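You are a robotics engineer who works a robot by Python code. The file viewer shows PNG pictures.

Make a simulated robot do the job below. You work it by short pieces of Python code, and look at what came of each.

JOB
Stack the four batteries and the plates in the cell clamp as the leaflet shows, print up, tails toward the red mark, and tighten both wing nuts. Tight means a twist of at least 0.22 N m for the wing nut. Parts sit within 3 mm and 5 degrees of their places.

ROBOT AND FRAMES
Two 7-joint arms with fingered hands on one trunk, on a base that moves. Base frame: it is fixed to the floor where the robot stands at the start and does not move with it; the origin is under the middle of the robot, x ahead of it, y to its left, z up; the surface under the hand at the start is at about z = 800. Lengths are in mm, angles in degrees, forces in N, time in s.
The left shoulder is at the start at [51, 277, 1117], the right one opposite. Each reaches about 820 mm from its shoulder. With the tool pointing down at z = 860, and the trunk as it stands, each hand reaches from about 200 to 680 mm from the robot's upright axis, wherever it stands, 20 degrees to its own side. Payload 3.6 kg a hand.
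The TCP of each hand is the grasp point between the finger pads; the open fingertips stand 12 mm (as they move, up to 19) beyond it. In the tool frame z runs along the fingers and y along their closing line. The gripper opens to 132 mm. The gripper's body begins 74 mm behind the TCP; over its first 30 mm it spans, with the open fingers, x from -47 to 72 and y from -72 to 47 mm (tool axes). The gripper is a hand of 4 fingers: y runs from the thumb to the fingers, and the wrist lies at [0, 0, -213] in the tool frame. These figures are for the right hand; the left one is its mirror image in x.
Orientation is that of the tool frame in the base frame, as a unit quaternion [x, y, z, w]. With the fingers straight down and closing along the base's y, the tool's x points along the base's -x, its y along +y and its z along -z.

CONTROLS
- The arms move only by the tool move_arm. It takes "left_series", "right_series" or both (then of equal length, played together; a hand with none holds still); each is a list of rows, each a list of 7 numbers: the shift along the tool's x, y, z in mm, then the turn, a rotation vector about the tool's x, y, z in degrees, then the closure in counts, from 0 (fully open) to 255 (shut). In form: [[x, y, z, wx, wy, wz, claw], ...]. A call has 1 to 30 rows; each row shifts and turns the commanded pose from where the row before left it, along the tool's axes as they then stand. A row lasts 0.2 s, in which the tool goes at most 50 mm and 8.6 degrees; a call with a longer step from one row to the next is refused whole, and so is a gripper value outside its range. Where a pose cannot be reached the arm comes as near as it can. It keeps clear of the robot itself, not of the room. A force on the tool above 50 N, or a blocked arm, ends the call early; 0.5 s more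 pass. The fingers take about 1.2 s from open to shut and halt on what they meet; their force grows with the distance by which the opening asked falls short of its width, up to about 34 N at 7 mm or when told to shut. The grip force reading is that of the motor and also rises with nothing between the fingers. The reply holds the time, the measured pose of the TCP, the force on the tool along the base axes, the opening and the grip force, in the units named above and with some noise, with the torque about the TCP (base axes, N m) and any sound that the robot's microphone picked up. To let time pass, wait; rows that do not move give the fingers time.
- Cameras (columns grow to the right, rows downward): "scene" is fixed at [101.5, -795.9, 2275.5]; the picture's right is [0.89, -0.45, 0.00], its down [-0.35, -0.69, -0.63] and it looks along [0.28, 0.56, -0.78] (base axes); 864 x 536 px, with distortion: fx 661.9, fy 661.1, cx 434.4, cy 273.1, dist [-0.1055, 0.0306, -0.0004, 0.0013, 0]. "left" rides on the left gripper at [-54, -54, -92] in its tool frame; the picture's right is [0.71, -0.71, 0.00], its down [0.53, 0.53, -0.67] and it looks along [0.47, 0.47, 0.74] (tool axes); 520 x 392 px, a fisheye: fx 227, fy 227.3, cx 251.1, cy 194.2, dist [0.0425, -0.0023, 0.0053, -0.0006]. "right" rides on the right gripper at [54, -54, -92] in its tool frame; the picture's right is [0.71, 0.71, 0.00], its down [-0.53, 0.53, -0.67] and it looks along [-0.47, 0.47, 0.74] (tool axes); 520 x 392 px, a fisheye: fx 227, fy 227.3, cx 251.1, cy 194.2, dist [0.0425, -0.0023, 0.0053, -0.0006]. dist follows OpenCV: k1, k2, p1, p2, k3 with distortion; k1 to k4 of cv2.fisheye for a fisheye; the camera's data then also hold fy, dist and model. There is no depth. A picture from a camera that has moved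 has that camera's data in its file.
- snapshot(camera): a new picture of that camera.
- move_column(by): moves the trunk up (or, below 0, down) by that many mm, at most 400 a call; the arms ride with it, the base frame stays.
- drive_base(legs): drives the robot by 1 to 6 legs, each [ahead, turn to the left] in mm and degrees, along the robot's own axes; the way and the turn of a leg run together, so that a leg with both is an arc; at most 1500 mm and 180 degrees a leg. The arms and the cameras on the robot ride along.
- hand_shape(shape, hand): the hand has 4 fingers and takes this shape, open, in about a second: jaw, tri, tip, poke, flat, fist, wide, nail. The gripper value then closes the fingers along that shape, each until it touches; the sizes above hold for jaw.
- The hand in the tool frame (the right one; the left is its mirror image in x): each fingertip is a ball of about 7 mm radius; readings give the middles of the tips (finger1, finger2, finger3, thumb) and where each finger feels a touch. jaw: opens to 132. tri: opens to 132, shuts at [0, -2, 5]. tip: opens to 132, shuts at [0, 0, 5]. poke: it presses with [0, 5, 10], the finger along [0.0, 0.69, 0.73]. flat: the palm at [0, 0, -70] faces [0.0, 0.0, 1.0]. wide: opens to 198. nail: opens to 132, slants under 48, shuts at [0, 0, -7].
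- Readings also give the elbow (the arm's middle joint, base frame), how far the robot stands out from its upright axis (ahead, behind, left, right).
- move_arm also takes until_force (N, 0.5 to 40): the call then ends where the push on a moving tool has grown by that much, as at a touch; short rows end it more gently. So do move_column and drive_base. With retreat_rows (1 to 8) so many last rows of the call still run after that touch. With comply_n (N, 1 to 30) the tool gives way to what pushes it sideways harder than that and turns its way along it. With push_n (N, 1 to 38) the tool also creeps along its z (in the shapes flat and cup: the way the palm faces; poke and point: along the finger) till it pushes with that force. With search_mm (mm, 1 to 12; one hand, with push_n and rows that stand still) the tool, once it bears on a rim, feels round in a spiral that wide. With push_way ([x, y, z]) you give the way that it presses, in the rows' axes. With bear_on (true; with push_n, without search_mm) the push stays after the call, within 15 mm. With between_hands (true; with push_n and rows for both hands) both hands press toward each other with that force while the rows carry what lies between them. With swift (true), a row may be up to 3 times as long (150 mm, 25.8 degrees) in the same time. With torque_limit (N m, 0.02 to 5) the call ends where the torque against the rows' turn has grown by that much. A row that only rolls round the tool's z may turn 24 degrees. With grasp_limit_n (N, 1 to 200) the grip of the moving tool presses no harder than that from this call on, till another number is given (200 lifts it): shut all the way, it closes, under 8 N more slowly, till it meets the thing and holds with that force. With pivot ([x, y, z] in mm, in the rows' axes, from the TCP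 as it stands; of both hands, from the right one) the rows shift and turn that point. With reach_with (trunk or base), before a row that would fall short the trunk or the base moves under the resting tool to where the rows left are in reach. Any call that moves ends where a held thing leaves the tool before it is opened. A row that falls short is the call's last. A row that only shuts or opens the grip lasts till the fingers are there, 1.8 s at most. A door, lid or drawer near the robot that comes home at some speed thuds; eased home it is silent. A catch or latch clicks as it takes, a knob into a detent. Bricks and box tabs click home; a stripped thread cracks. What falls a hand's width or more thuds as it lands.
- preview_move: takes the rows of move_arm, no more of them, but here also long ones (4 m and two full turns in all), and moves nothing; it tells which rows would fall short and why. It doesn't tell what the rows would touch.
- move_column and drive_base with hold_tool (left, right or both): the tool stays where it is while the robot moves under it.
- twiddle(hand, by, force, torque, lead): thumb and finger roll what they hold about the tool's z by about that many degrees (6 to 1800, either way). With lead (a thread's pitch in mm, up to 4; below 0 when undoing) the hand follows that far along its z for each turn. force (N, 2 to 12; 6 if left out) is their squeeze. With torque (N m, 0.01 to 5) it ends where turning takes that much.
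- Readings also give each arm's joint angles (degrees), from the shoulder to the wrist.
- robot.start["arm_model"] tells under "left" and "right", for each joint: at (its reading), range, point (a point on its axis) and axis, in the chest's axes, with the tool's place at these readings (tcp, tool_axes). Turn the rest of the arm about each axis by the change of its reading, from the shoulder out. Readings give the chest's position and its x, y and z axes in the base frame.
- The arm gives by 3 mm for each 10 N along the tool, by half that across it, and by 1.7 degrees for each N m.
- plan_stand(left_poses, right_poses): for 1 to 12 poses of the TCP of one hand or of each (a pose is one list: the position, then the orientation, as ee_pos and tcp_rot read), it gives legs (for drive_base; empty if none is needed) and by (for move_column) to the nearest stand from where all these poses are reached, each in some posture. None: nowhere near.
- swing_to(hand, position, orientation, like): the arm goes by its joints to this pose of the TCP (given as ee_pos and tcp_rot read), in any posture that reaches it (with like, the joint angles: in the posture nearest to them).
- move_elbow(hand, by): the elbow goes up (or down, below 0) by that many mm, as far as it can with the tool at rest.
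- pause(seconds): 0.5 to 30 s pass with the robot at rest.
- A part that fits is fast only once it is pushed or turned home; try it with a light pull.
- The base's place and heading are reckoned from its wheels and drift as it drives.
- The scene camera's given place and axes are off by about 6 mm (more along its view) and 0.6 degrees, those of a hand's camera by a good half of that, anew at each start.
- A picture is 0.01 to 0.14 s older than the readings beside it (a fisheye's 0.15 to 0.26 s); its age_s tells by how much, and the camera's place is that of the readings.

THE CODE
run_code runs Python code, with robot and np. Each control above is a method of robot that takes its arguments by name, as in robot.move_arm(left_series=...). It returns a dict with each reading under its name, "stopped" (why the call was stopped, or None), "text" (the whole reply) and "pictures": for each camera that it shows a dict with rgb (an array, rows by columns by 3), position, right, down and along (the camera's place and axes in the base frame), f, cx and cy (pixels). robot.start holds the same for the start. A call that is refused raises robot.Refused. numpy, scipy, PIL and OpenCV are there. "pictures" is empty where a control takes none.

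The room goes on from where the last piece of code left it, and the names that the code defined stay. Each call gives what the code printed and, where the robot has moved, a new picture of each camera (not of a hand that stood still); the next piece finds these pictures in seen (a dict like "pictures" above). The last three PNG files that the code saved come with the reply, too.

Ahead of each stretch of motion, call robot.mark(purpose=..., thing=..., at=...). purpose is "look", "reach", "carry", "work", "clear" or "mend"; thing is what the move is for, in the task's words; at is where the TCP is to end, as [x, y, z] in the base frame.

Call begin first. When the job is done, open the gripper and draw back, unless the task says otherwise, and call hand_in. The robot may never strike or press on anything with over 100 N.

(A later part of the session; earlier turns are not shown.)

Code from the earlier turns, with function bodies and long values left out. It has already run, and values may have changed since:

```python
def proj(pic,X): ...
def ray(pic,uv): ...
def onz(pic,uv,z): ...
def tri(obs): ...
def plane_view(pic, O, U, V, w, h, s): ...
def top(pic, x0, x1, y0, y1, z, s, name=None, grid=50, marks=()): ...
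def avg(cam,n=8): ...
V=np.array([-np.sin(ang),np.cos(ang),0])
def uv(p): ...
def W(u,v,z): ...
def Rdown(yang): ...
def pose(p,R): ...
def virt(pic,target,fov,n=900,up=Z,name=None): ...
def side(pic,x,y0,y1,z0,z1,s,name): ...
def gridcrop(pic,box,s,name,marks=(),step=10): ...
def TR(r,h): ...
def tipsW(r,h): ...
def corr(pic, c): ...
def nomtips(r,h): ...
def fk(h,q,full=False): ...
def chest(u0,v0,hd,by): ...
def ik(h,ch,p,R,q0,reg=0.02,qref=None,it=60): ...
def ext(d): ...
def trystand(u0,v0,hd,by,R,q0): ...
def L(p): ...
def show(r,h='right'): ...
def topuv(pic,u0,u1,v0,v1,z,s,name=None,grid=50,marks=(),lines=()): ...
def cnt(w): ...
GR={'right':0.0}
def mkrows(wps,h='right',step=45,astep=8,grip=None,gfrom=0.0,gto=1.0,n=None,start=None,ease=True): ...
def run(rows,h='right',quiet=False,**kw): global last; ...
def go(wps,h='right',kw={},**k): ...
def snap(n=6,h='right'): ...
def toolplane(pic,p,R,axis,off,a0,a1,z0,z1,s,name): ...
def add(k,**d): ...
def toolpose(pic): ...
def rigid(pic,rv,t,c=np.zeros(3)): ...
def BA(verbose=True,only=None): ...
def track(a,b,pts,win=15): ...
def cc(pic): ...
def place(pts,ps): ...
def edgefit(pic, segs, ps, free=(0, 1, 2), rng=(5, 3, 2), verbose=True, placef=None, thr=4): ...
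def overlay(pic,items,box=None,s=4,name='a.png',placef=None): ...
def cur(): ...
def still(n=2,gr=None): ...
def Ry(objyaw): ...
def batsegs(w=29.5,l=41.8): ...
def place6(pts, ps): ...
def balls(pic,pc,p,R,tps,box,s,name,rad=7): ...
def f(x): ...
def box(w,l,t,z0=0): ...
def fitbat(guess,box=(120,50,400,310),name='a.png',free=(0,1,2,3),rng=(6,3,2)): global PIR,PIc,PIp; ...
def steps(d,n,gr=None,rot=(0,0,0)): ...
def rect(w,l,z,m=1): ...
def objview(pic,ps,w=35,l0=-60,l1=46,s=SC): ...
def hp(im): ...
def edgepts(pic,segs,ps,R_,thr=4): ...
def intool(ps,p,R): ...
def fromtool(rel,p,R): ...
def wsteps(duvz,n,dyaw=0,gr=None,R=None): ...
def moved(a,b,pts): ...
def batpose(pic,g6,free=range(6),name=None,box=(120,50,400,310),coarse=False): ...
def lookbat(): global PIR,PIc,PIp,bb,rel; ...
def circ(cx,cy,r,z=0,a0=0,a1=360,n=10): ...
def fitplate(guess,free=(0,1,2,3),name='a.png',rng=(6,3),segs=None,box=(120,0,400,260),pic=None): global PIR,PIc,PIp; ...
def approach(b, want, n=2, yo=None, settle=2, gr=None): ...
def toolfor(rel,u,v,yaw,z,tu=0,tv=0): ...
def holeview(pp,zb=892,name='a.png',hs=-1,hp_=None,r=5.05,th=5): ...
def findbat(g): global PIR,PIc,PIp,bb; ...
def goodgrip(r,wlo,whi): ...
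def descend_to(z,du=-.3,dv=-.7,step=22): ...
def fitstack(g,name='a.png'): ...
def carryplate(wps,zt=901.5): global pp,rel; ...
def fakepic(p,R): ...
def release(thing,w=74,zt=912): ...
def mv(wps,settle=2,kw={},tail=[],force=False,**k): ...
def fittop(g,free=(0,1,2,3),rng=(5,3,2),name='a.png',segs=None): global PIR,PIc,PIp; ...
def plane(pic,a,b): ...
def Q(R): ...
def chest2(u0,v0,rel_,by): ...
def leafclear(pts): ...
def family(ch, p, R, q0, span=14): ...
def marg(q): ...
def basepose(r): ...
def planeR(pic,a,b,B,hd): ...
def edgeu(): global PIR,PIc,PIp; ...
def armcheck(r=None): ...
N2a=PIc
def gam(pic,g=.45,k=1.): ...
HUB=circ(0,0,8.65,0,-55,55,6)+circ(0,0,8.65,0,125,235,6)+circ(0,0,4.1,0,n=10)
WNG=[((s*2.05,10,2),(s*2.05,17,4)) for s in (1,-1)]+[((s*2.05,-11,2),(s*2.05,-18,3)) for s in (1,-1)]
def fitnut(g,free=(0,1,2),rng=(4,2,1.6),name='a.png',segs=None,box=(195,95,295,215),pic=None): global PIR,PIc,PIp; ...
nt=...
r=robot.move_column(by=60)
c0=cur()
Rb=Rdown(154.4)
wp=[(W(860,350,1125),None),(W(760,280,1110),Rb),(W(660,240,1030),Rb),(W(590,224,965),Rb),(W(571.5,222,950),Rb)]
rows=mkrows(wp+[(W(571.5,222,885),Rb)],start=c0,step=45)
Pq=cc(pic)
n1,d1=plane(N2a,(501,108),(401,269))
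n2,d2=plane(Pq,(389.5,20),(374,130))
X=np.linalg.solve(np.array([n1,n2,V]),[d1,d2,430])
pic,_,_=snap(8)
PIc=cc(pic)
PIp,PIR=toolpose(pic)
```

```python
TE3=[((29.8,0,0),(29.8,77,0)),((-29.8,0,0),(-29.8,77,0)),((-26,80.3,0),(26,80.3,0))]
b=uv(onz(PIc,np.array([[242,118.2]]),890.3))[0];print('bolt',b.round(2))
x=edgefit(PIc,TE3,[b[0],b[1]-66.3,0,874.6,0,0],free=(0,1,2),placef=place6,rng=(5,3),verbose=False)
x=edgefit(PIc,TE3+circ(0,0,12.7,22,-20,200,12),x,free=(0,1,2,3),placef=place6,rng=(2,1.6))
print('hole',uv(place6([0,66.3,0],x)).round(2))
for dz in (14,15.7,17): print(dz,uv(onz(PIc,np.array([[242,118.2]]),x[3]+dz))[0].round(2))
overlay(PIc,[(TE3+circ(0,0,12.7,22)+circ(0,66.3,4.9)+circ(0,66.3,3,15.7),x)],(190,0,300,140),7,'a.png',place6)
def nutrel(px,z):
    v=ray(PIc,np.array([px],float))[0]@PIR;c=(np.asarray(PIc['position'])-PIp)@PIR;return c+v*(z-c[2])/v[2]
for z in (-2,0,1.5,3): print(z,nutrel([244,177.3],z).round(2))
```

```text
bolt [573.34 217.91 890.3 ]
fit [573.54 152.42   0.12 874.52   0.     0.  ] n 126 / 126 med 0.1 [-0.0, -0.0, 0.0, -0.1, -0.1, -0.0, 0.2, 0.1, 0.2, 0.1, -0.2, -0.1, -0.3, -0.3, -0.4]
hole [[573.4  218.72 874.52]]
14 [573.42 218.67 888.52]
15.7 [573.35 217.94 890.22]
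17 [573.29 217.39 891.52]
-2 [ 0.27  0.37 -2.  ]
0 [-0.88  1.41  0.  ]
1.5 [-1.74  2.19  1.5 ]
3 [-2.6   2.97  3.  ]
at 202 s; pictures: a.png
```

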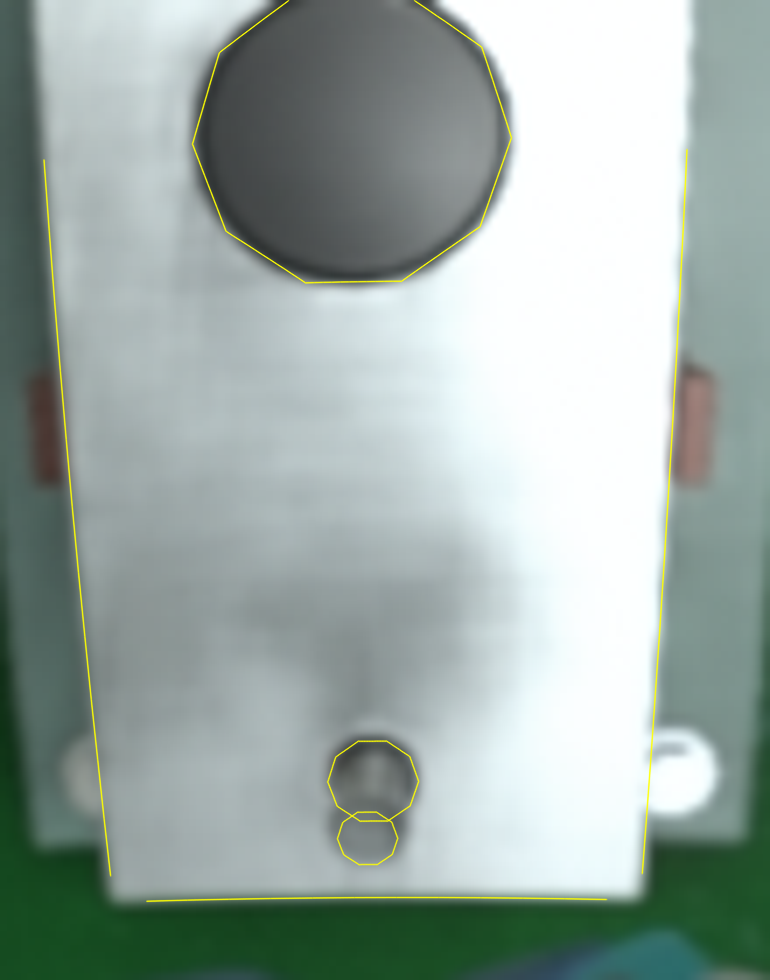

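```python
BO=np.array([573.4,218.3]);NR=np.array([-0.9,1.3,0.])
tgt=W(BO[0],BO[1],911.5)-PIR@NR
rows=mkrows([(tgt+[0,0,12],PIR),(tgt,PIR)],start=(PIp,PIR),step=20);run(rows+still(3))
TE4=[((29.8,8,0),(29.8,40,0)),((-29.8,8,0),(-29.8,40,0))]
def lookbolt(g,segs,name='a.png',box=(170,0,330,230),free=(0,1,2,3)):
    global PIc,PIp,PIR
    pic,_,_=snap(8);PIc=cc(pic);PIp,PIR=toolpose(pic)
    x=edgefit(PIc,segs,g,free=(0,1),placef=place6,rng=(5,3),verbose=False)
    x=edgefit(PIc,segs,x,free=free,placef=place6,rng=(2,1.6))
    overlay(PIc,[(segs+circ(0,66.3,3,15.2),x)],box,5,name,place6);print('tcp',uv(PIp).round(2));return x
KNB=circ(0,0,12.7,22,-20,200,12)
x2=lookbolt(x,TE4+KNB,free=(0,1))
print('bolt',uv(place6([0,66.3,15.2],x2)).round(2)+[0,-.4,0],'nut axis',uv(PIp+PIR@(NR+[0,0,14])).round(2))
```

```text
t 203.4 stop: None | uvz [575.7 216.5 912. ] yaw 154.42 zax [ 0.002  0.    -1.   ] F [ 1.1 -0.3 -0.6] M [0.   0.03 0.02] w 10.7 gf 6.9
   q [-2.1, 71.2, -119.5, 127.7, 146.6, 63.9, -107.8] elbow [ 789.  343. 1277.] tips [[12.2, 0.5, 5.0], [-0.3, 12.2, 6.2], [-13.0, 0.3, 4.8], [-0.5, -11.9, 6.5]] {'right_touch': [[7.7, -0.4, 4.3], [-0.8, 7.9, 6.5], [-9.7, -1.5, 4.6], [0.8, -7.7, 5.8]]}
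   >> ["right joints allow a turn about the tool's z of: [330.0, -80.0]"]
fit [572.68 151.85   0.12 874.52   0.     0.  ] n 56 / 56 med 0.39 [-0.4, 0.5, -1.0, -0.7, -0.4, -0.1, 0.0, 0.1, 0.0, 0.3, 0.0, -0.3, -0.6, -1.1]
tcp [574.11 216.16 912.69]
bolt [[572.54 217.75 889.72]] nut axis [573.86 217.71 898.69]
at 203 s; pictures: scene, right, a.png
```

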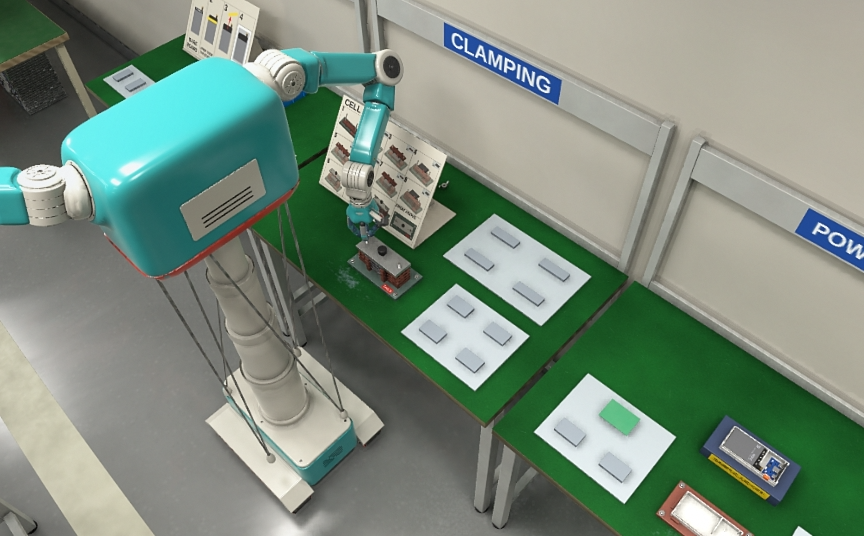

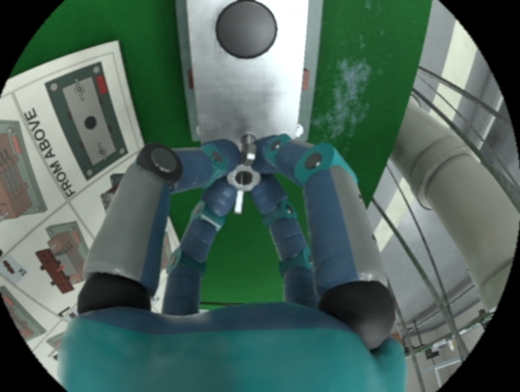

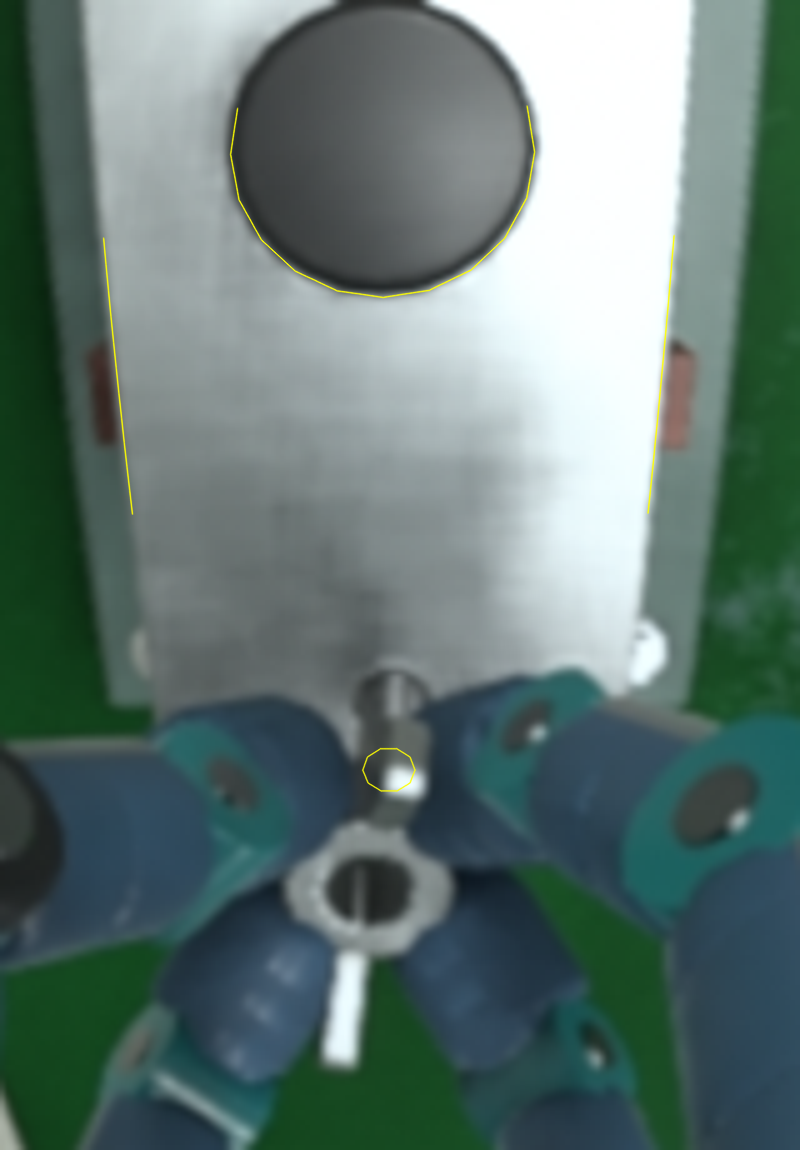

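```python
TE5=[((29.8,8,0),(29.8,58,0)),((-29.8,8,0),(-29.8,58,0))]+circ(0,66.3,4.9,0,205,335,6)
x3=edgefit(PIc,TE5+KNB,x2,free=(0,1,2,3),placef=place6,rng=(2,1.6))
print('hole',uv(place6([0,66.3,0],x3)).round(2),'nut axis',uv(PIp+PIR@(NR+[0,0,14])).round(2),'nut hole in hand',nutrel([244,177.6],0).round(2))
overlay(PIc,[(TE5+circ(0,66.3,4.9),x3)],(215,115,280,220),10,'a.png',place6)
```

```text
fit [572.67 151.62   0.18 875.56   0.     0.  ] n 84 / 86 med 0.18 [0.0, 0.1, -1.1, -1.0, -1.3, -0.9, -0.5, -0.2, -0.6, -0.5, -0.4, -0.1, -0.1, -0.1, -0.2, 0.1, -0.1, -0.3, -0.4, -0.7]
hole [[572.46 217.92 875.56]] nut axis [573.86 217.71 898.69] nut hole in hand [-1.01  1.54  0.  ]
at 203 s; pictures: a.png
```

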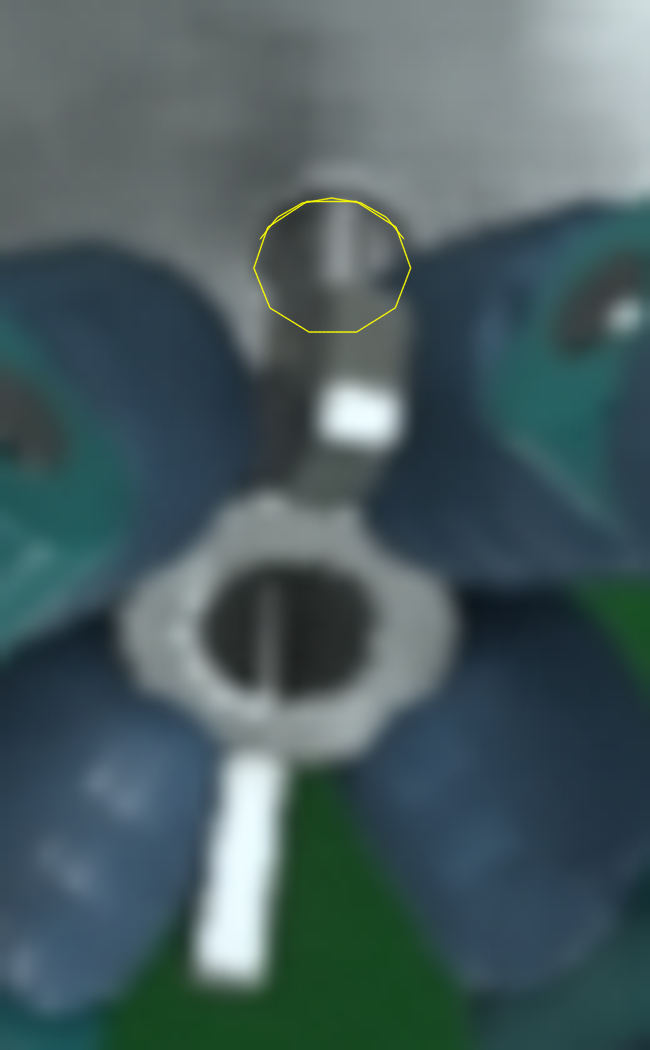

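```python
robot.mark(purpose='work',thing='far wing nut',at=L(W(572.5,217,890)))
r=run(wsteps([-1.4,0,-3],1)+wsteps([0,0,-13],8)+still(1),until_force=2.5)
x3=lookbolt(x3,TE4+KNB,box=(195,90,295,230))
print('plate in tool z',round(uv(PIp)[2]-x3[3],1),'hole',uv(place6([0,66.3,0],x3)).round(2),'nut axis',uv(PIp+PIR@(NR+[0,0,14])).round(2))
```

```text
t 205.1 stop: stopped in row 6 (right hand): the force on the tool changed by as much as was asked; the commanded pose now lies on the row's line, as far along as the tool got | uvz [573.  217.2 905.1] yaw 154.42 zax [ 0.002  0.    -1.   ] F [-0.1  0.   2.8] M [ 0.   -0.02  0.  ] w 10.3 gf 8.6
   q [-1.9, 70.0, -119.0, 126.3, 147.4, 63.6, -107.6] elbow [ 783.  346. 1273.] tips [[12.2, 0.5, 5.0], [-0.3, 12.2, 6.2], [-13.0, 0.3, 4.8], [-0.5, -12.2, 5.7]] {'right_touch': [[8.5, 0.3, 4.9], [-1.0, 8.4, 5.7], [-8.5, -0.4, 4.3], [0.7, -7.4, 5.3]]}
   >> ["right joints allow a turn about the tool's z of: [330.0, -80.0]", "stopped in row 6 (right hand): the force on the tool changed by as much as was asked; the commanded pose now lies on the row's line, as far along as the tool got"]
fit [572.49 151.23   0.11 875.31   0.     0.  ] n 56 / 56 med 0.15 [0.1, -0.1, -0.6, -0.5, -0.3, -0.0, 0.0, 0.0, 0.0, 0.2, 0.0, -0.3, -0.3, -0.7]
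tcp [572.39 216.29 904.62]
plate in tool z 29.3 hole [[572.36 217.53 875.31]] nut axis [572.15 217.83 890.62]
at 205 s; pictures: scene, right, a.png
```

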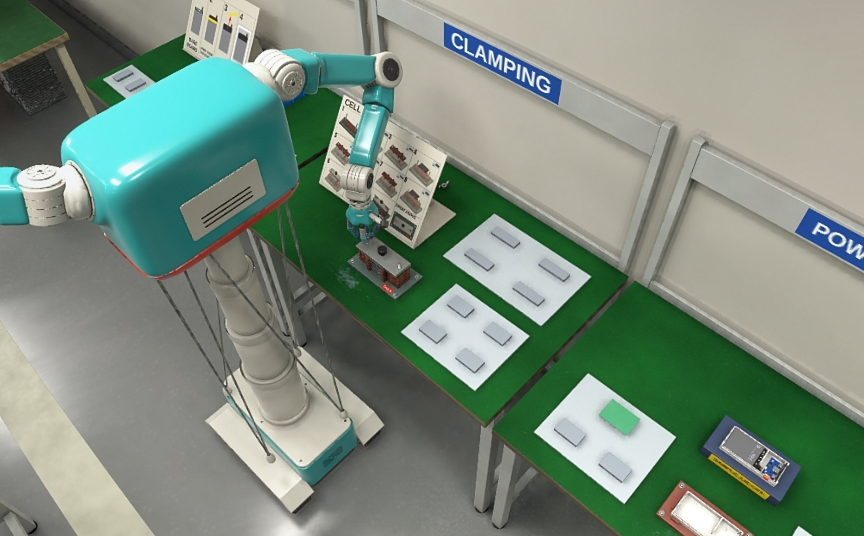

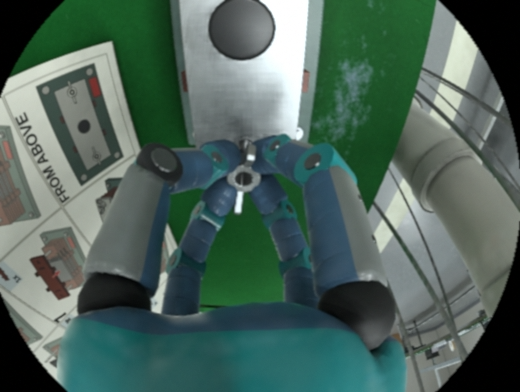

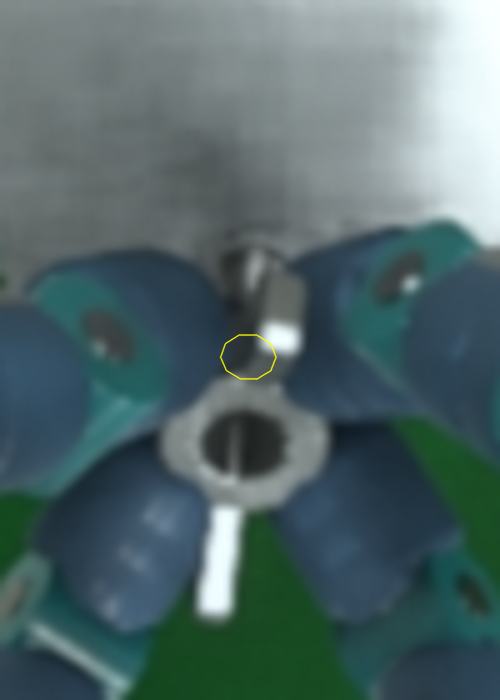

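```python
def turn(a,step=20,gr=None,dz=0,first=10):
    n=int(np.ceil(abs(a)/step));w=np.ones(n+1 if n>2 else n)
    if n>2: w[0]=w[-1]=.5
    w/=w.sum();return [[0,0,float(dz*k),0,0,float(a*k),GR['right'] if gr is None else gr] for k in w]
def zmean(n=8): return np.mean([uv(toolpose(robot.snapshot(camera='right')['pictures']['right'])[0]) for i in range(n)],0)
z0=zmean()
r=run(turn(270,18)+still(2),push_n=4,torque_limit=0.12)
print(z0.round(2),zmean().round(2));armcheck()
pic,_,_=snap(8);PIc=cc(pic);PIp,PIR=toolpose(pic)
gridcrop(PIc,(160,90,330,240),6,'a.png')
```

```text
t 209.2 stop: None | uvz [572.  215.1 891.7] yaw 244.23 zax [ 0.001 -0.003 -1.   ] F [ 1.7 -1.9  5.1] M [-0.02  0.01  0.07] w 10.4 gf 9.5
   q [-61.0, 60.4, -42.7, 123.1, 165.0, 42.1, 108.7] elbow [ 729.  145. 1336.] tips [[12.2, 0.5, 5.0], [-0.3, 12.2, 6.2], [-11.9, 0.9, 4.0], [-0.8, -11.5, 4.9]] {'right_touch': [[7.7, -0.2, 4.8], [-1.5, 7.4, 5.1], [-8.7, -0.9, 3.8], [0.9, -8.1, 5.0]]}
   >> ["right joints allow a turn about the tool's z of: [60.0, -350.0]"]
[572.39 216.29 904.62] [573.18 213.26 890.87]
q [-61.   60.4 -42.7 123.1 165.   42.1 108.7] elbow [ 730.  146. 1338.] leaflet clearance 213 chest z 1397.6
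at 209 s; pictures: scene, right, a.png
```

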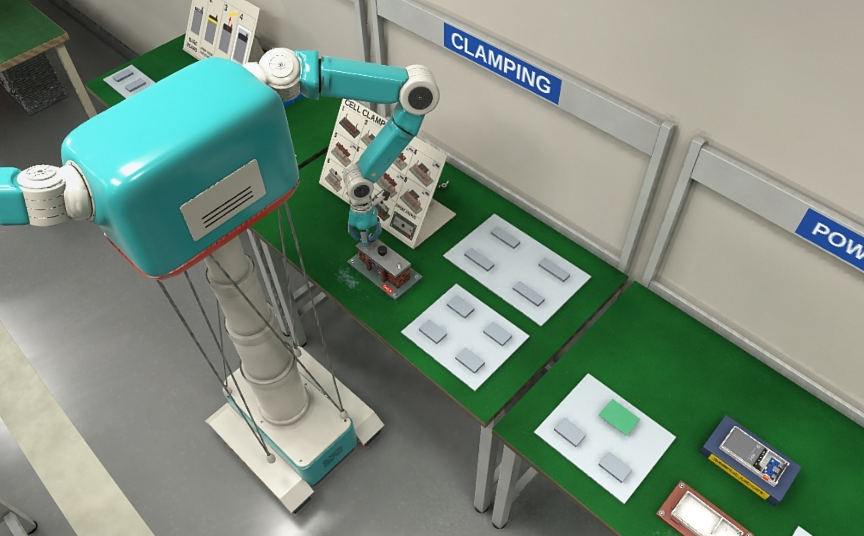

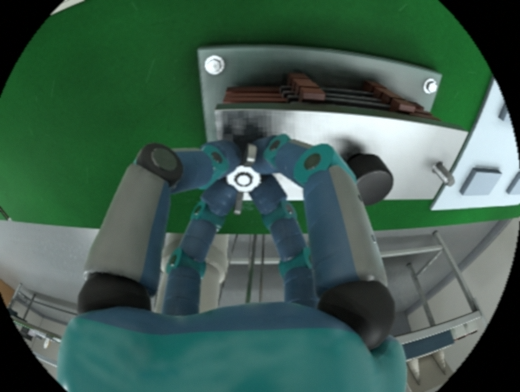

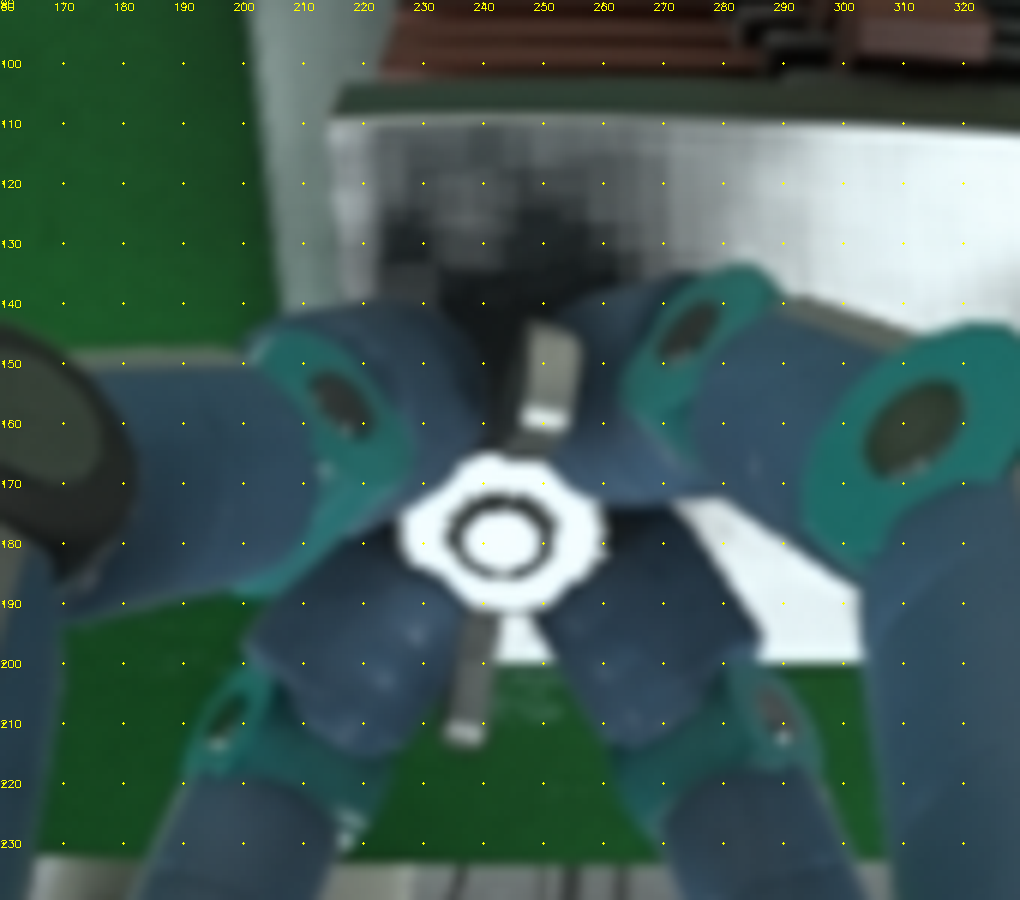

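```python
gg=cnt(48)
r=run([[0,0,-1.2,0,0,0,255.]]+still(1,gg))
assert r['right_grip_width']>42
r=run(turn(-257,23,gr=gg,dz=-1.2)+still(2,gg));armcheck()
NTg=np.array([572.4,217.3,0,890.5,0,0])
pic,_,_=snap(8);PIc=cc(pic);PIp,PIR=toolpose(pic);print(uv(PIp).round(2))
gridcrop(PIc,(180,100,310,230),7,'a.png')
```

```text
t 210.8 stop: None | uvz [573.2 215.5 892.6] yaw 244.23 zax [-0.001 -0.002 -1.   ] F [-0.1  0.7  1. ] M [-0.01  0.    0.  ] w 46.4 gf 0.1
   q [-59.9, 61.2, -44.2, 123.3, 164.3, 42.7, 110.4] elbow [ 734.  151. 1339.] tips [[30.4, 0.0, 5.7], [-0.1, 30.0, 6.1], [-30.2, -0.8, 5.0], [0.1, -30.5, 6.0]] {}
   >> ["right joints allow a turn about the tool's z of: [60.0, -350.0]"]
t 214.2 stop: None | uvz [572.3 216.9 893.8] yaw 141.7 zax [-0.002  0.002 -1.   ] F [ 0.5 -0.3  0. ] M [-0.02 -0.02 -0.03] w 47.1 gf 0.1
   q [2.8, 66.5, -124.7, 123.6, 147.5, 64.6, -90.1] elbow [ 773.  360. 1254.] tips [[30.4, 0.0, 5.7], [0.7, 31.6, 5.9], [-30.2, -0.8, 5.0], [0.1, -30.5, 6.0]] {}
   >> ["right joints allow a turn about the tool's z of: [320.0, -100.0]"]
q [   2.8   66.5 -124.7  123.6  147.5   64.6  -90.1] elbow [ 776.  360. 1252.] leaflet clearance 160 chest z 1397.7
[572.73 217.29 892.41]
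at 214 s; pictures: scene, right, a.png
```

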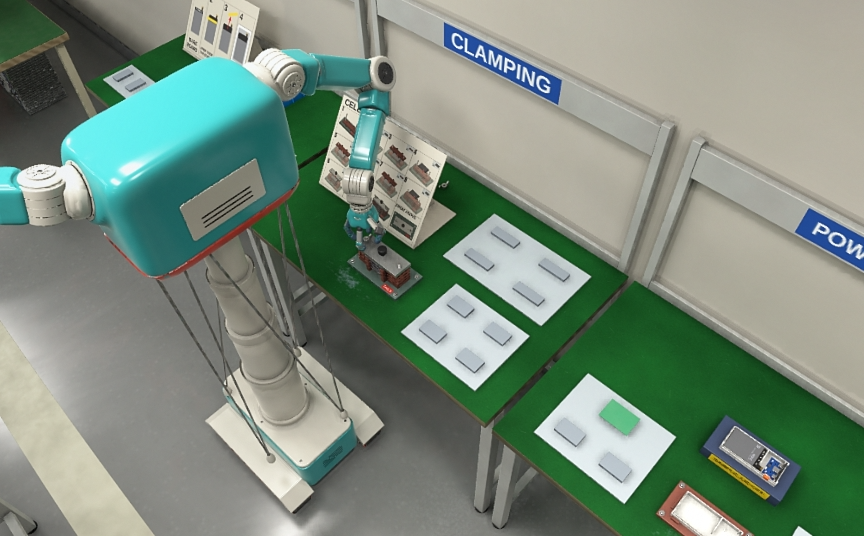

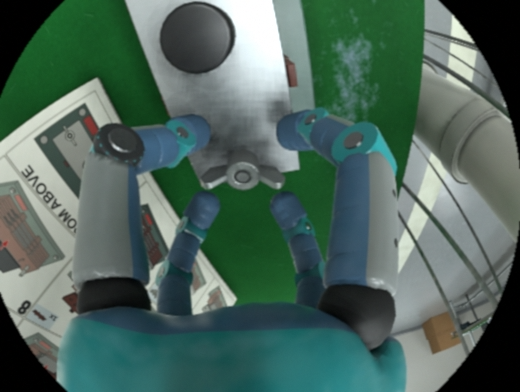

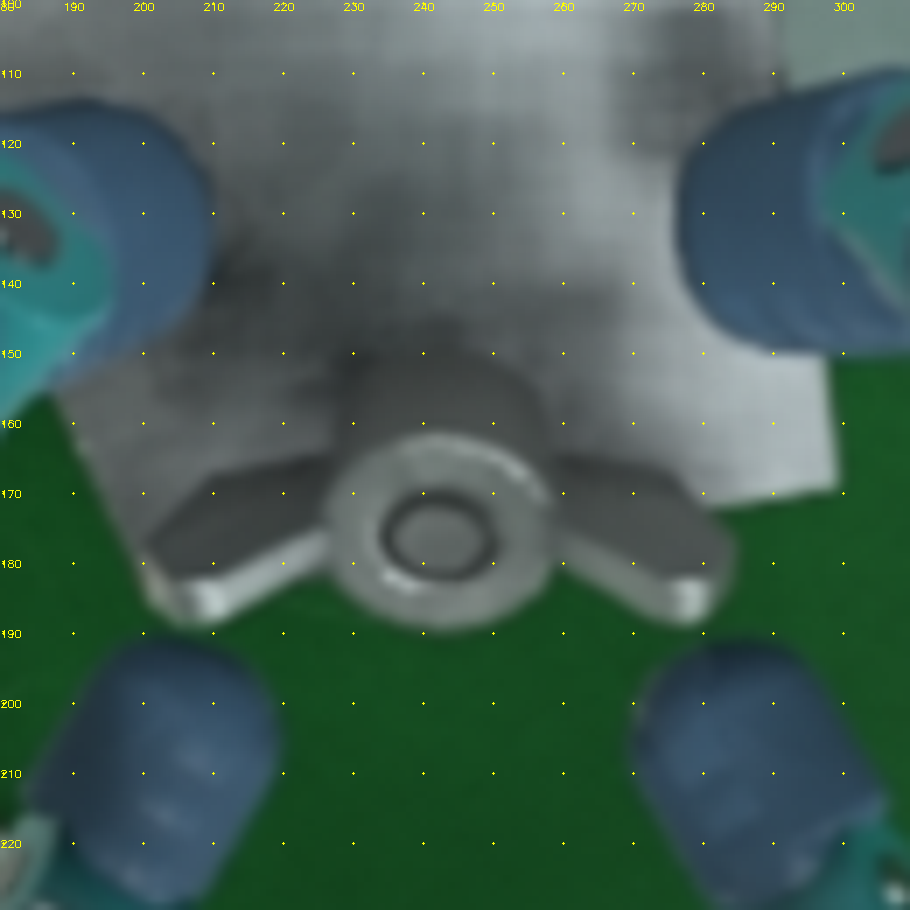

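```python
d=nutrel([242.3,175.8],1.6);print(d.round(2),(d[:2]-[-.6,1.1]).round(2))
dd=np.clip(d[:2]-[-.6,1.1],-1,1)*.7
r=run(steps([dd[0],dd[1],0],1)+still(1,255)+still(1,255),grasp_limit_n=10)
z0=zmean()
r=run(turn(250,16)+still(3),push_n=3,torque_limit=0.12)
print(z0.round(2),zmean().round(2));armcheck()
pic,_,_=snap(8);PIc=cc(pic);PIp,PIR=toolpose(pic)
gridcrop(PIc,(180,100,310,230),7,'a.png')
```

```text
[-1.71  0.98  1.6 ] [-1.11 -0.12]
t 216.2 stop: None | uvz [573.2 217.5 891.8] yaw 141.44 zax [-0.     0.004 -1.   ] F [2.1 0.1 0.7] M [-0.02 -0.02 -0.03] w 10.4 gf 9.9
   q [3.0, 66.6, -124.6, 123.5, 147.7, 64.4, -90.0] elbow [ 775.  362. 1251.] tips [[13.1, 0.3, 5.3], [0.2, 10.6, 4.7], [-9.3, -0.2, 4.7], [-0.3, -12.3, 7.1]] {'right_touch': [[10.2, -2.1, 5.4], [1.8, 7.3, 5.1], [-6.0, -0.8, 5.3], [0.8, -9.8, 5.6]]}
   >> ["right joints allow a turn about the tool's z of: [320.0, -100.0]"]
t 220.7 stop: None | uvz [571.7 216.5 890. ] yaw 251.58 zax [-0.003 -0.005 -1.   ] F [-2.6 -0.6  0.4] M [-0.03  0.    0.04] w 11.0 gf 9.9
   q [-56.5, 63.3, -48.6, 123.1, 162.8, 43.5, 107.7] elbow [ 744.  166. 1335.] tips [[13.1, 0.3, 5.3], [-0.4, 12.2, 5.4], [-11.0, -0.1, 5.1], [-0.6, -11.8, 5.1]] {'right_touch': [[10.3, -0.5, 3.8], [0.9, 7.8, 5.1], [-7.5, 1.3, 4.8], [0.3, -8.5, 6.0]]}
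   >> ["right joints allow a turn about the tool's z of: [70.0, -350.0]"]
[572.5  216.74 892.18] [570.75 215.14 890.25]
q [-56.5  63.3 -48.6 123.1 162.8  43.5 107.7] elbow [ 744.  164. 1333.] leaflet clearance 212 chest z 1398.4
at 221 s; pictures: scene, right, a.png
```

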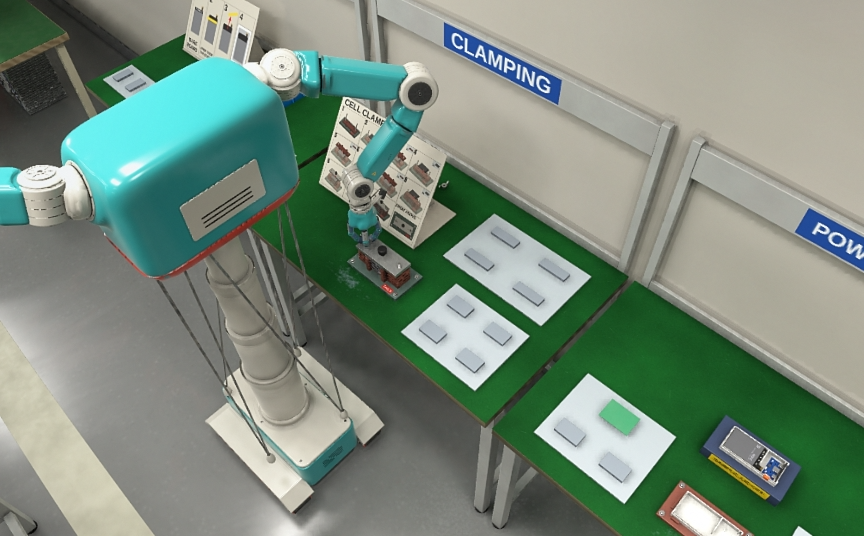

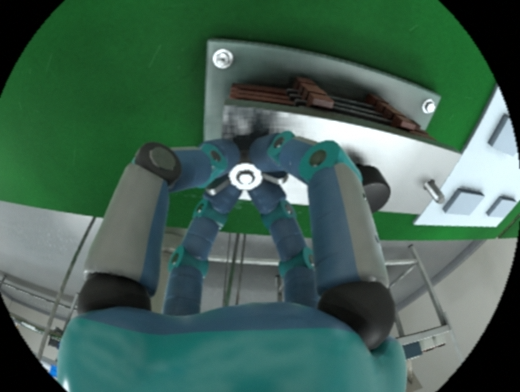

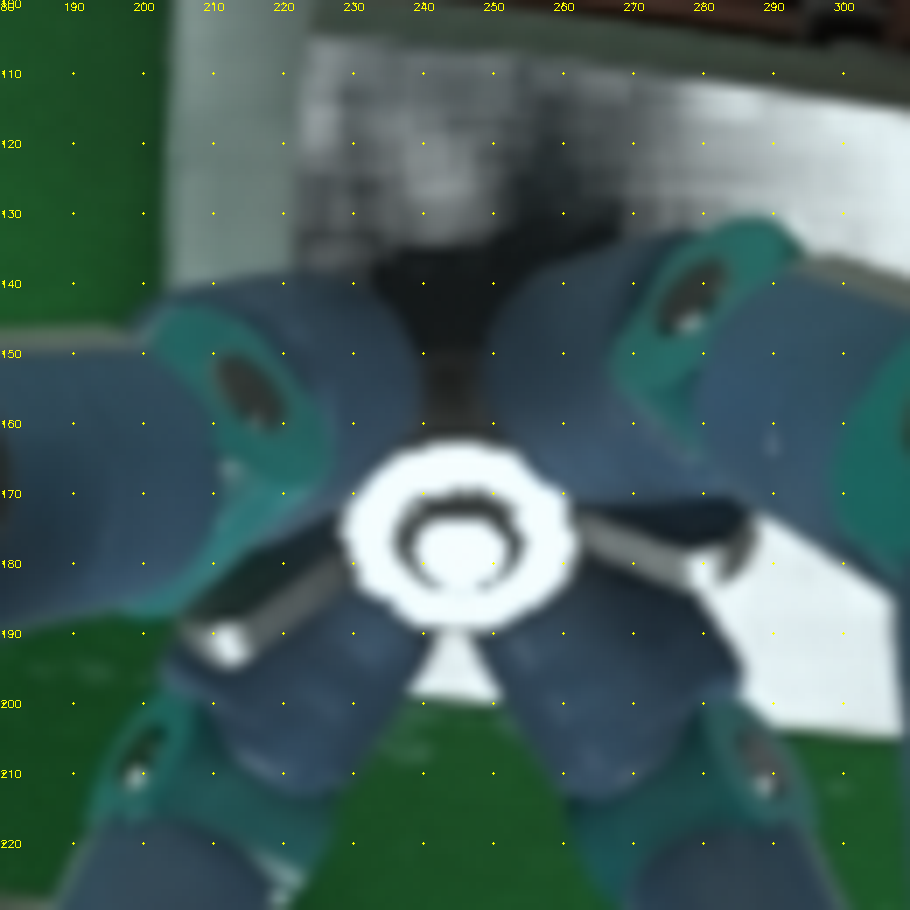

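```python
def rewind(a,dz=-1.0,w=48):
    global PIc,PIp,PIR
    gg=cnt(w)
    r=run(still(1,gg),quiet=True);assert r['right_grip_width']>40
    r=run(turn(-a,23,gr=gg,dz=dz)+still(2,gg));armcheck()
    pic,_,_=snap(8);PIc=cc(pic);PIp,PIR=toolpose(pic);print(uv(PIp).round(2))
    gridcrop(PIc,(180,100,310,230),7,'a.png')
rewind(282)
```

```text
>> ["right joints allow a turn about the tool's z of: [70.0, -350.0]"]
t 225.3 stop: None | uvz [574.1 218.1 891.1] yaw 173.84 zax [ 0.001 -0.002 -1.   ] F [ 0.2 -0.2  0.8] M [ 0.02  0.02 -0.03] w 46.8 gf 0.1
   q [4.6, 65.8, -126.5, 123.2, 148.2, 64.7, -121.0] elbow [ 772.  369. 1250.] tips [[30.7, -0.1, 4.7], [-0.1, 30.3, 5.6], [-31.0, -0.5, 6.0], [-0.5, -31.2, 6.4]] {}
   >> ["right joints allow a turn about the tool's z of: [350.0, -60.0]"]
q [   4.6   65.8 -126.5  123.2  148.2   64.7 -121. ] elbow [ 775.  369. 1252.] leaflet clearance 160 chest z 1400.3
[574.82 217.01 889.98]
at 225 s; pictures: scene, right, a.png
```

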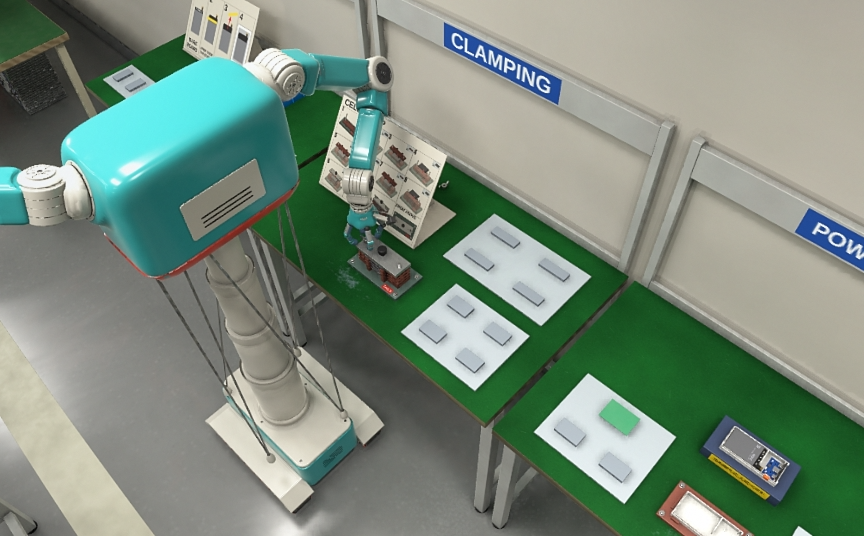

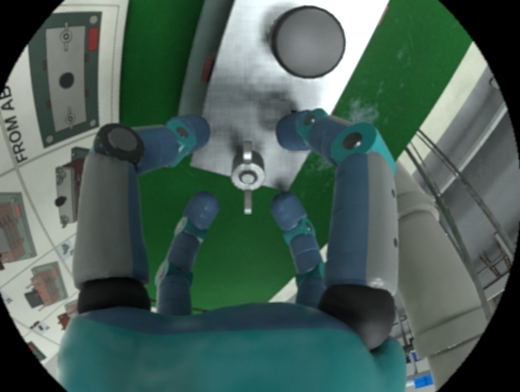

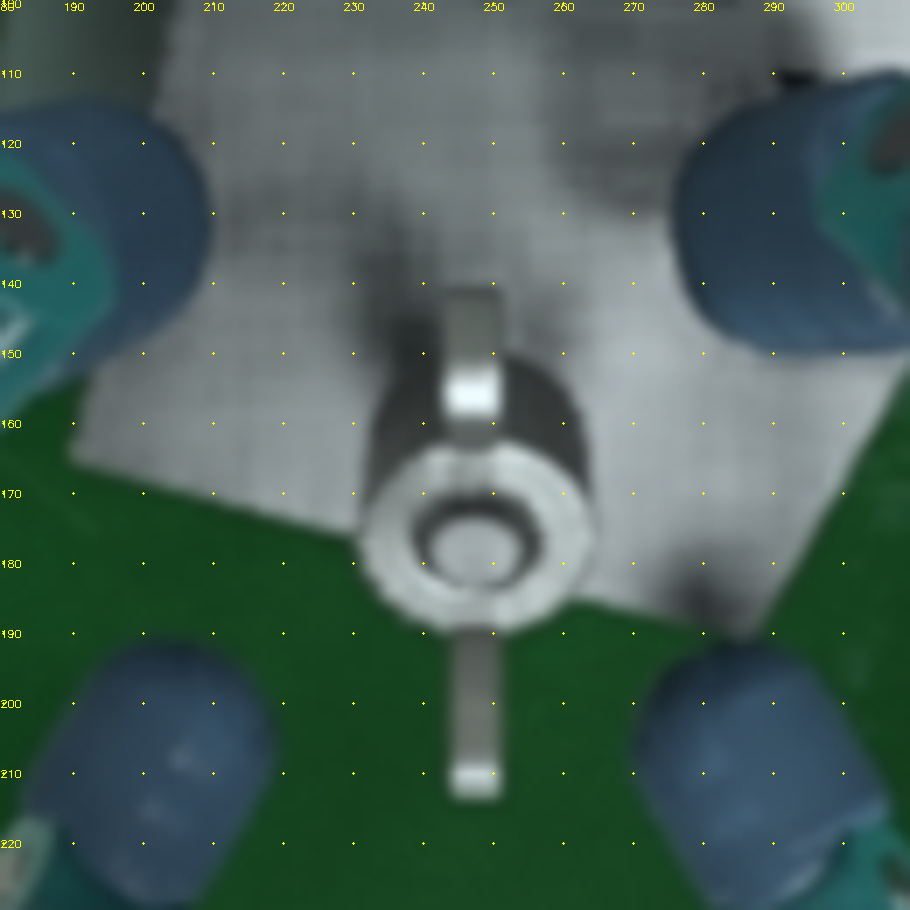

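```python
def stroke(px,a,lim,dz=0.6,step=16,k=.7,zc=1.6,gl=10):
    global PIc,PIp,PIR
    d=nutrel(px,zc);dd=np.clip(d[:2]-[-.6,1.1],-2.5,2.5)*k;print('offset',(d[:2]-[-.6,1.1]).round(2))
    r=run(steps([dd[0],dd[1],0],1)+still(1,255)+still(1,255),grasp_limit_n=gl)
    t=r.get('right_touch');assert t and sum(x is not None for x in t)>=3 and r['right_grip_width']<16
    z0=zmean();y0=yawnow()
    r=run(turn(a,step,dz=dz)+still(3),torque_limit=lim)
    print(z0.round(2),zmean().round(2),'turned',round((y0-yawnow())%360,1));armcheck()
    pic,_,_=snap(8);PIc=cc(pic);PIp,PIR=toolpose(pic)
    gridcrop(PIc,(180,100,310,230),7,'a.png');return r
def yawnow():
    R=cur()[1];return np.degrees(np.arctan2(R[1,1],R[0,1]))%360
r=stroke([247.7,176.3],280,0.12)
```

```text
offset [0.57 2.01]
t 227.4 stop: None | uvz [572.7 217.8 891.6] yaw 173.51 zax [-0.001 -0.003 -1.   ] F [-0.7  1.7 -0.7] M [0.03 0.01 0.01] w 11.7 gf 7.7
   q [4.6, 65.6, -126.3, 123.4, 148.3, 64.9, -121.0] elbow [ 773.  366. 1250.] tips [[15.3, 0.1, 6.1], [0.9, 10.6, 4.7], [-10.1, 0.2, 5.9], [0.2, -13.0, 4.9]] {'right_touch': [[10.8, -0.8, 6.2], [0.7, 6.8, 4.7], [-5.6, -0.6, 6.1], [1.7, -9.1, 5.5]]}
   >> ["right joints allow a turn about the tool's z of: [350.0, -60.0]"]
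t 232.3 stop: None | uvz [570.  216.3 891. ] yaw 252.98 zax [-0.007 -0.005 -1.   ] F [-3.9 -2.7 -0.1] M [-0.03 -0.01  0.04] w 11.7 gf 10.1
   q [-47.2, 68.1, -61.1, 123.6, 157.9, 46.3, 118.1] elbow [ 762.  204. 1320.] tips [[15.3, 0.1, 6.1], [0.9, 10.6, 4.7], [-10.1, 0.2, 5.9], [0.2, -13.0, 4.9]] {'right_touch': [[11.1, -0.8, 5.9], [0.2, 7.3, 4.8], [-5.8, -0.9, 5.6], [2.0, -9.4, 5.1]]}
   >> ["right joints allow a turn about the tool's z of: [70.0, -340.0]"]
[573.59 217.21 890.02] [569.93 215.11 888.78] turned 280.6
q [-47.2  68.1 -61.1 123.6 157.9  46.3 118.1] elbow [ 763.  200. 1322.] leaflet clearance 201 chest z 1398.0
at 232 s; pictures: scene, right, a.png
```

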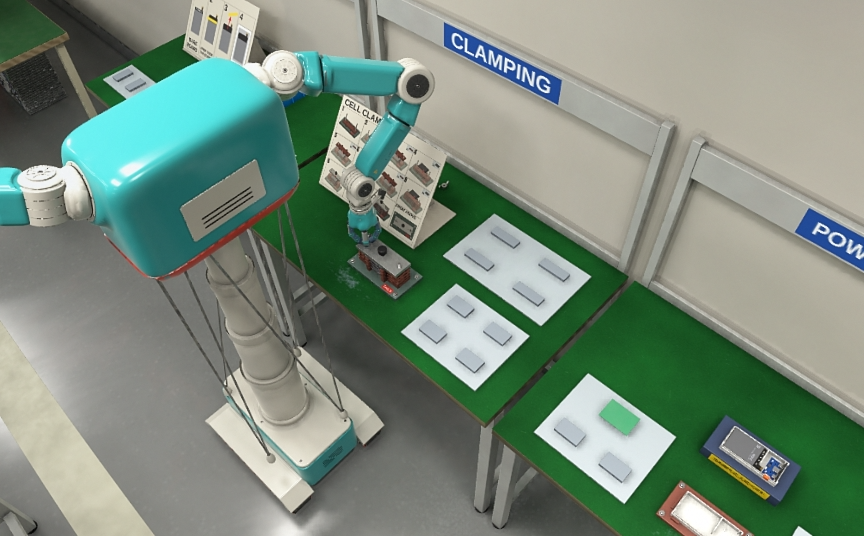

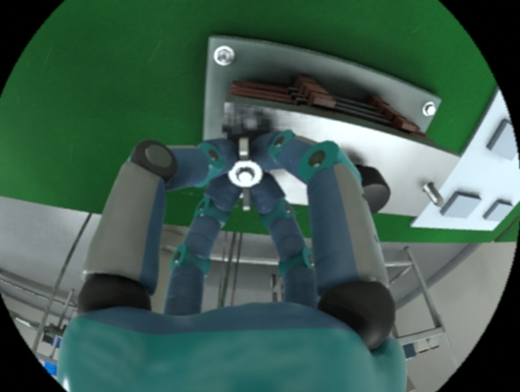

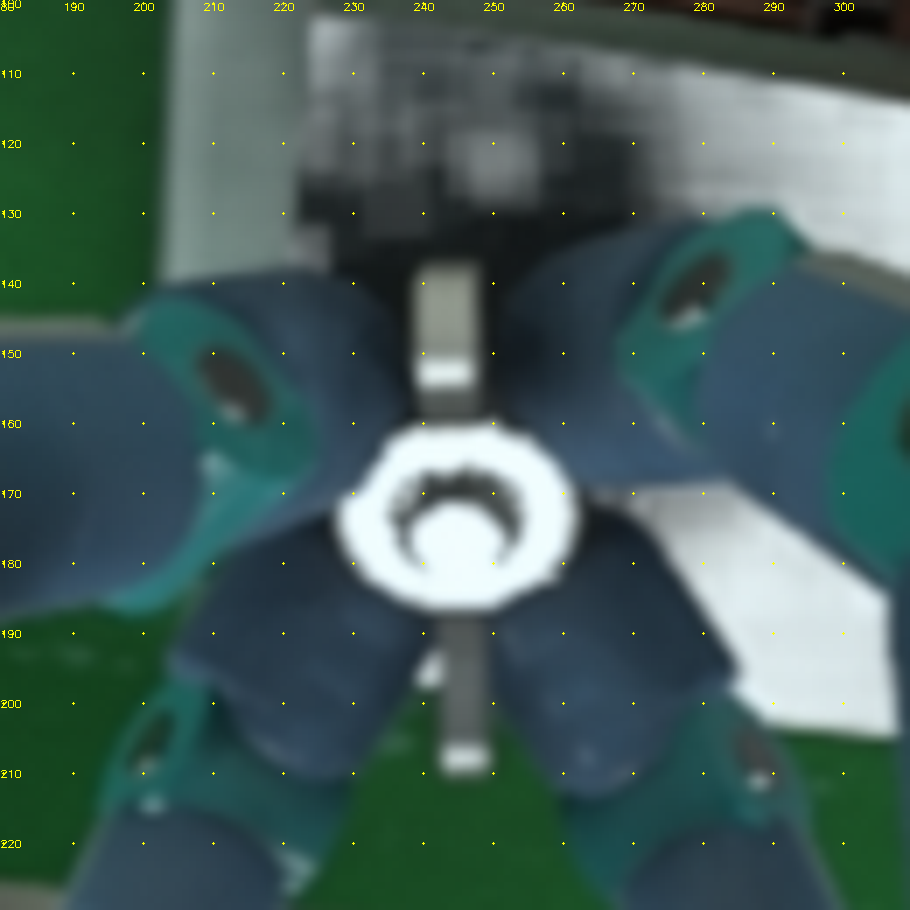

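```python
rewind(274,dz=0)
TE6=[((29.8,10,0),(29.8,30,0)),((-29.8,10,0),(-29.8,45,0)),((-28,80.3,0),(-14,80.3,0)),((14,80.3,0),(28,80.3,0))]
x4=edgefit(PIc,TE6+KNB,x3,free=(0,1),placef=place6,rng=(6,3),verbose=False);x4=edgefit(PIc,TE6+KNB,x4,free=(0,1,2,3),placef=place6,rng=(2,1.6))
print('plate in tool z',round(uv(PIp)[2]-x4[3],1),'hole in tool',((place6([0,66.3,0],x4)[0]-PIp)@PIR).round(2))
overlay(PIc,[(TE6+KNB+circ(0,66.3,8.65,0,n=16)+circ(0,66.3,3,15.7),x4)],(170,0,350,230),5,'b.png',place6)
```

```text
>> ["right joints allow a turn about the tool's z of: [70.0, -340.0]"]
t 237.1 stop: None | uvz [573.4 219.2 890. ] yaw 167.34 zax [ 0.  0. -1.] F [-0.5  0.3 -0.3] M [ 0.02 -0.01 -0.01] w 48.2 gf 0.0
   q [4.2, 65.9, -126.0, 123.6, 148.1, 65.0, -115.3] elbow [ 774.  366. 1251.] tips [[31.5, -0.2, 4.9], [-0.1, 29.5, 5.6], [-30.5, 0.2, 5.0], [-0.1, -31.2, 4.5]] {}
   >> ["right joints allow a turn about the tool's z of: [340.0, -70.0]"]
q [   4.2   65.9 -126.   123.6  148.1   65.  -115.3] elbow [ 775.  367. 1249.] leaflet clearance 158 chest z 1397.1
[572.34 217.14 889.56]
fit [573.44 150.98   0.53 874.12   0.     0.  ] n 57 / 65 med 0.16 [0.1, 0.0, -0.1, -0.4, -1.4, -1.1, -0.8, -0.4, -0.1, 0.0, -0.0, 0.0, 0.1, -0.1, -0.5, -0.8]
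plate in tool z 15.4 hole in tool [-0.39 -0.33 15.43]
at 237 s; pictures: scene, right, a.png, b.png
```

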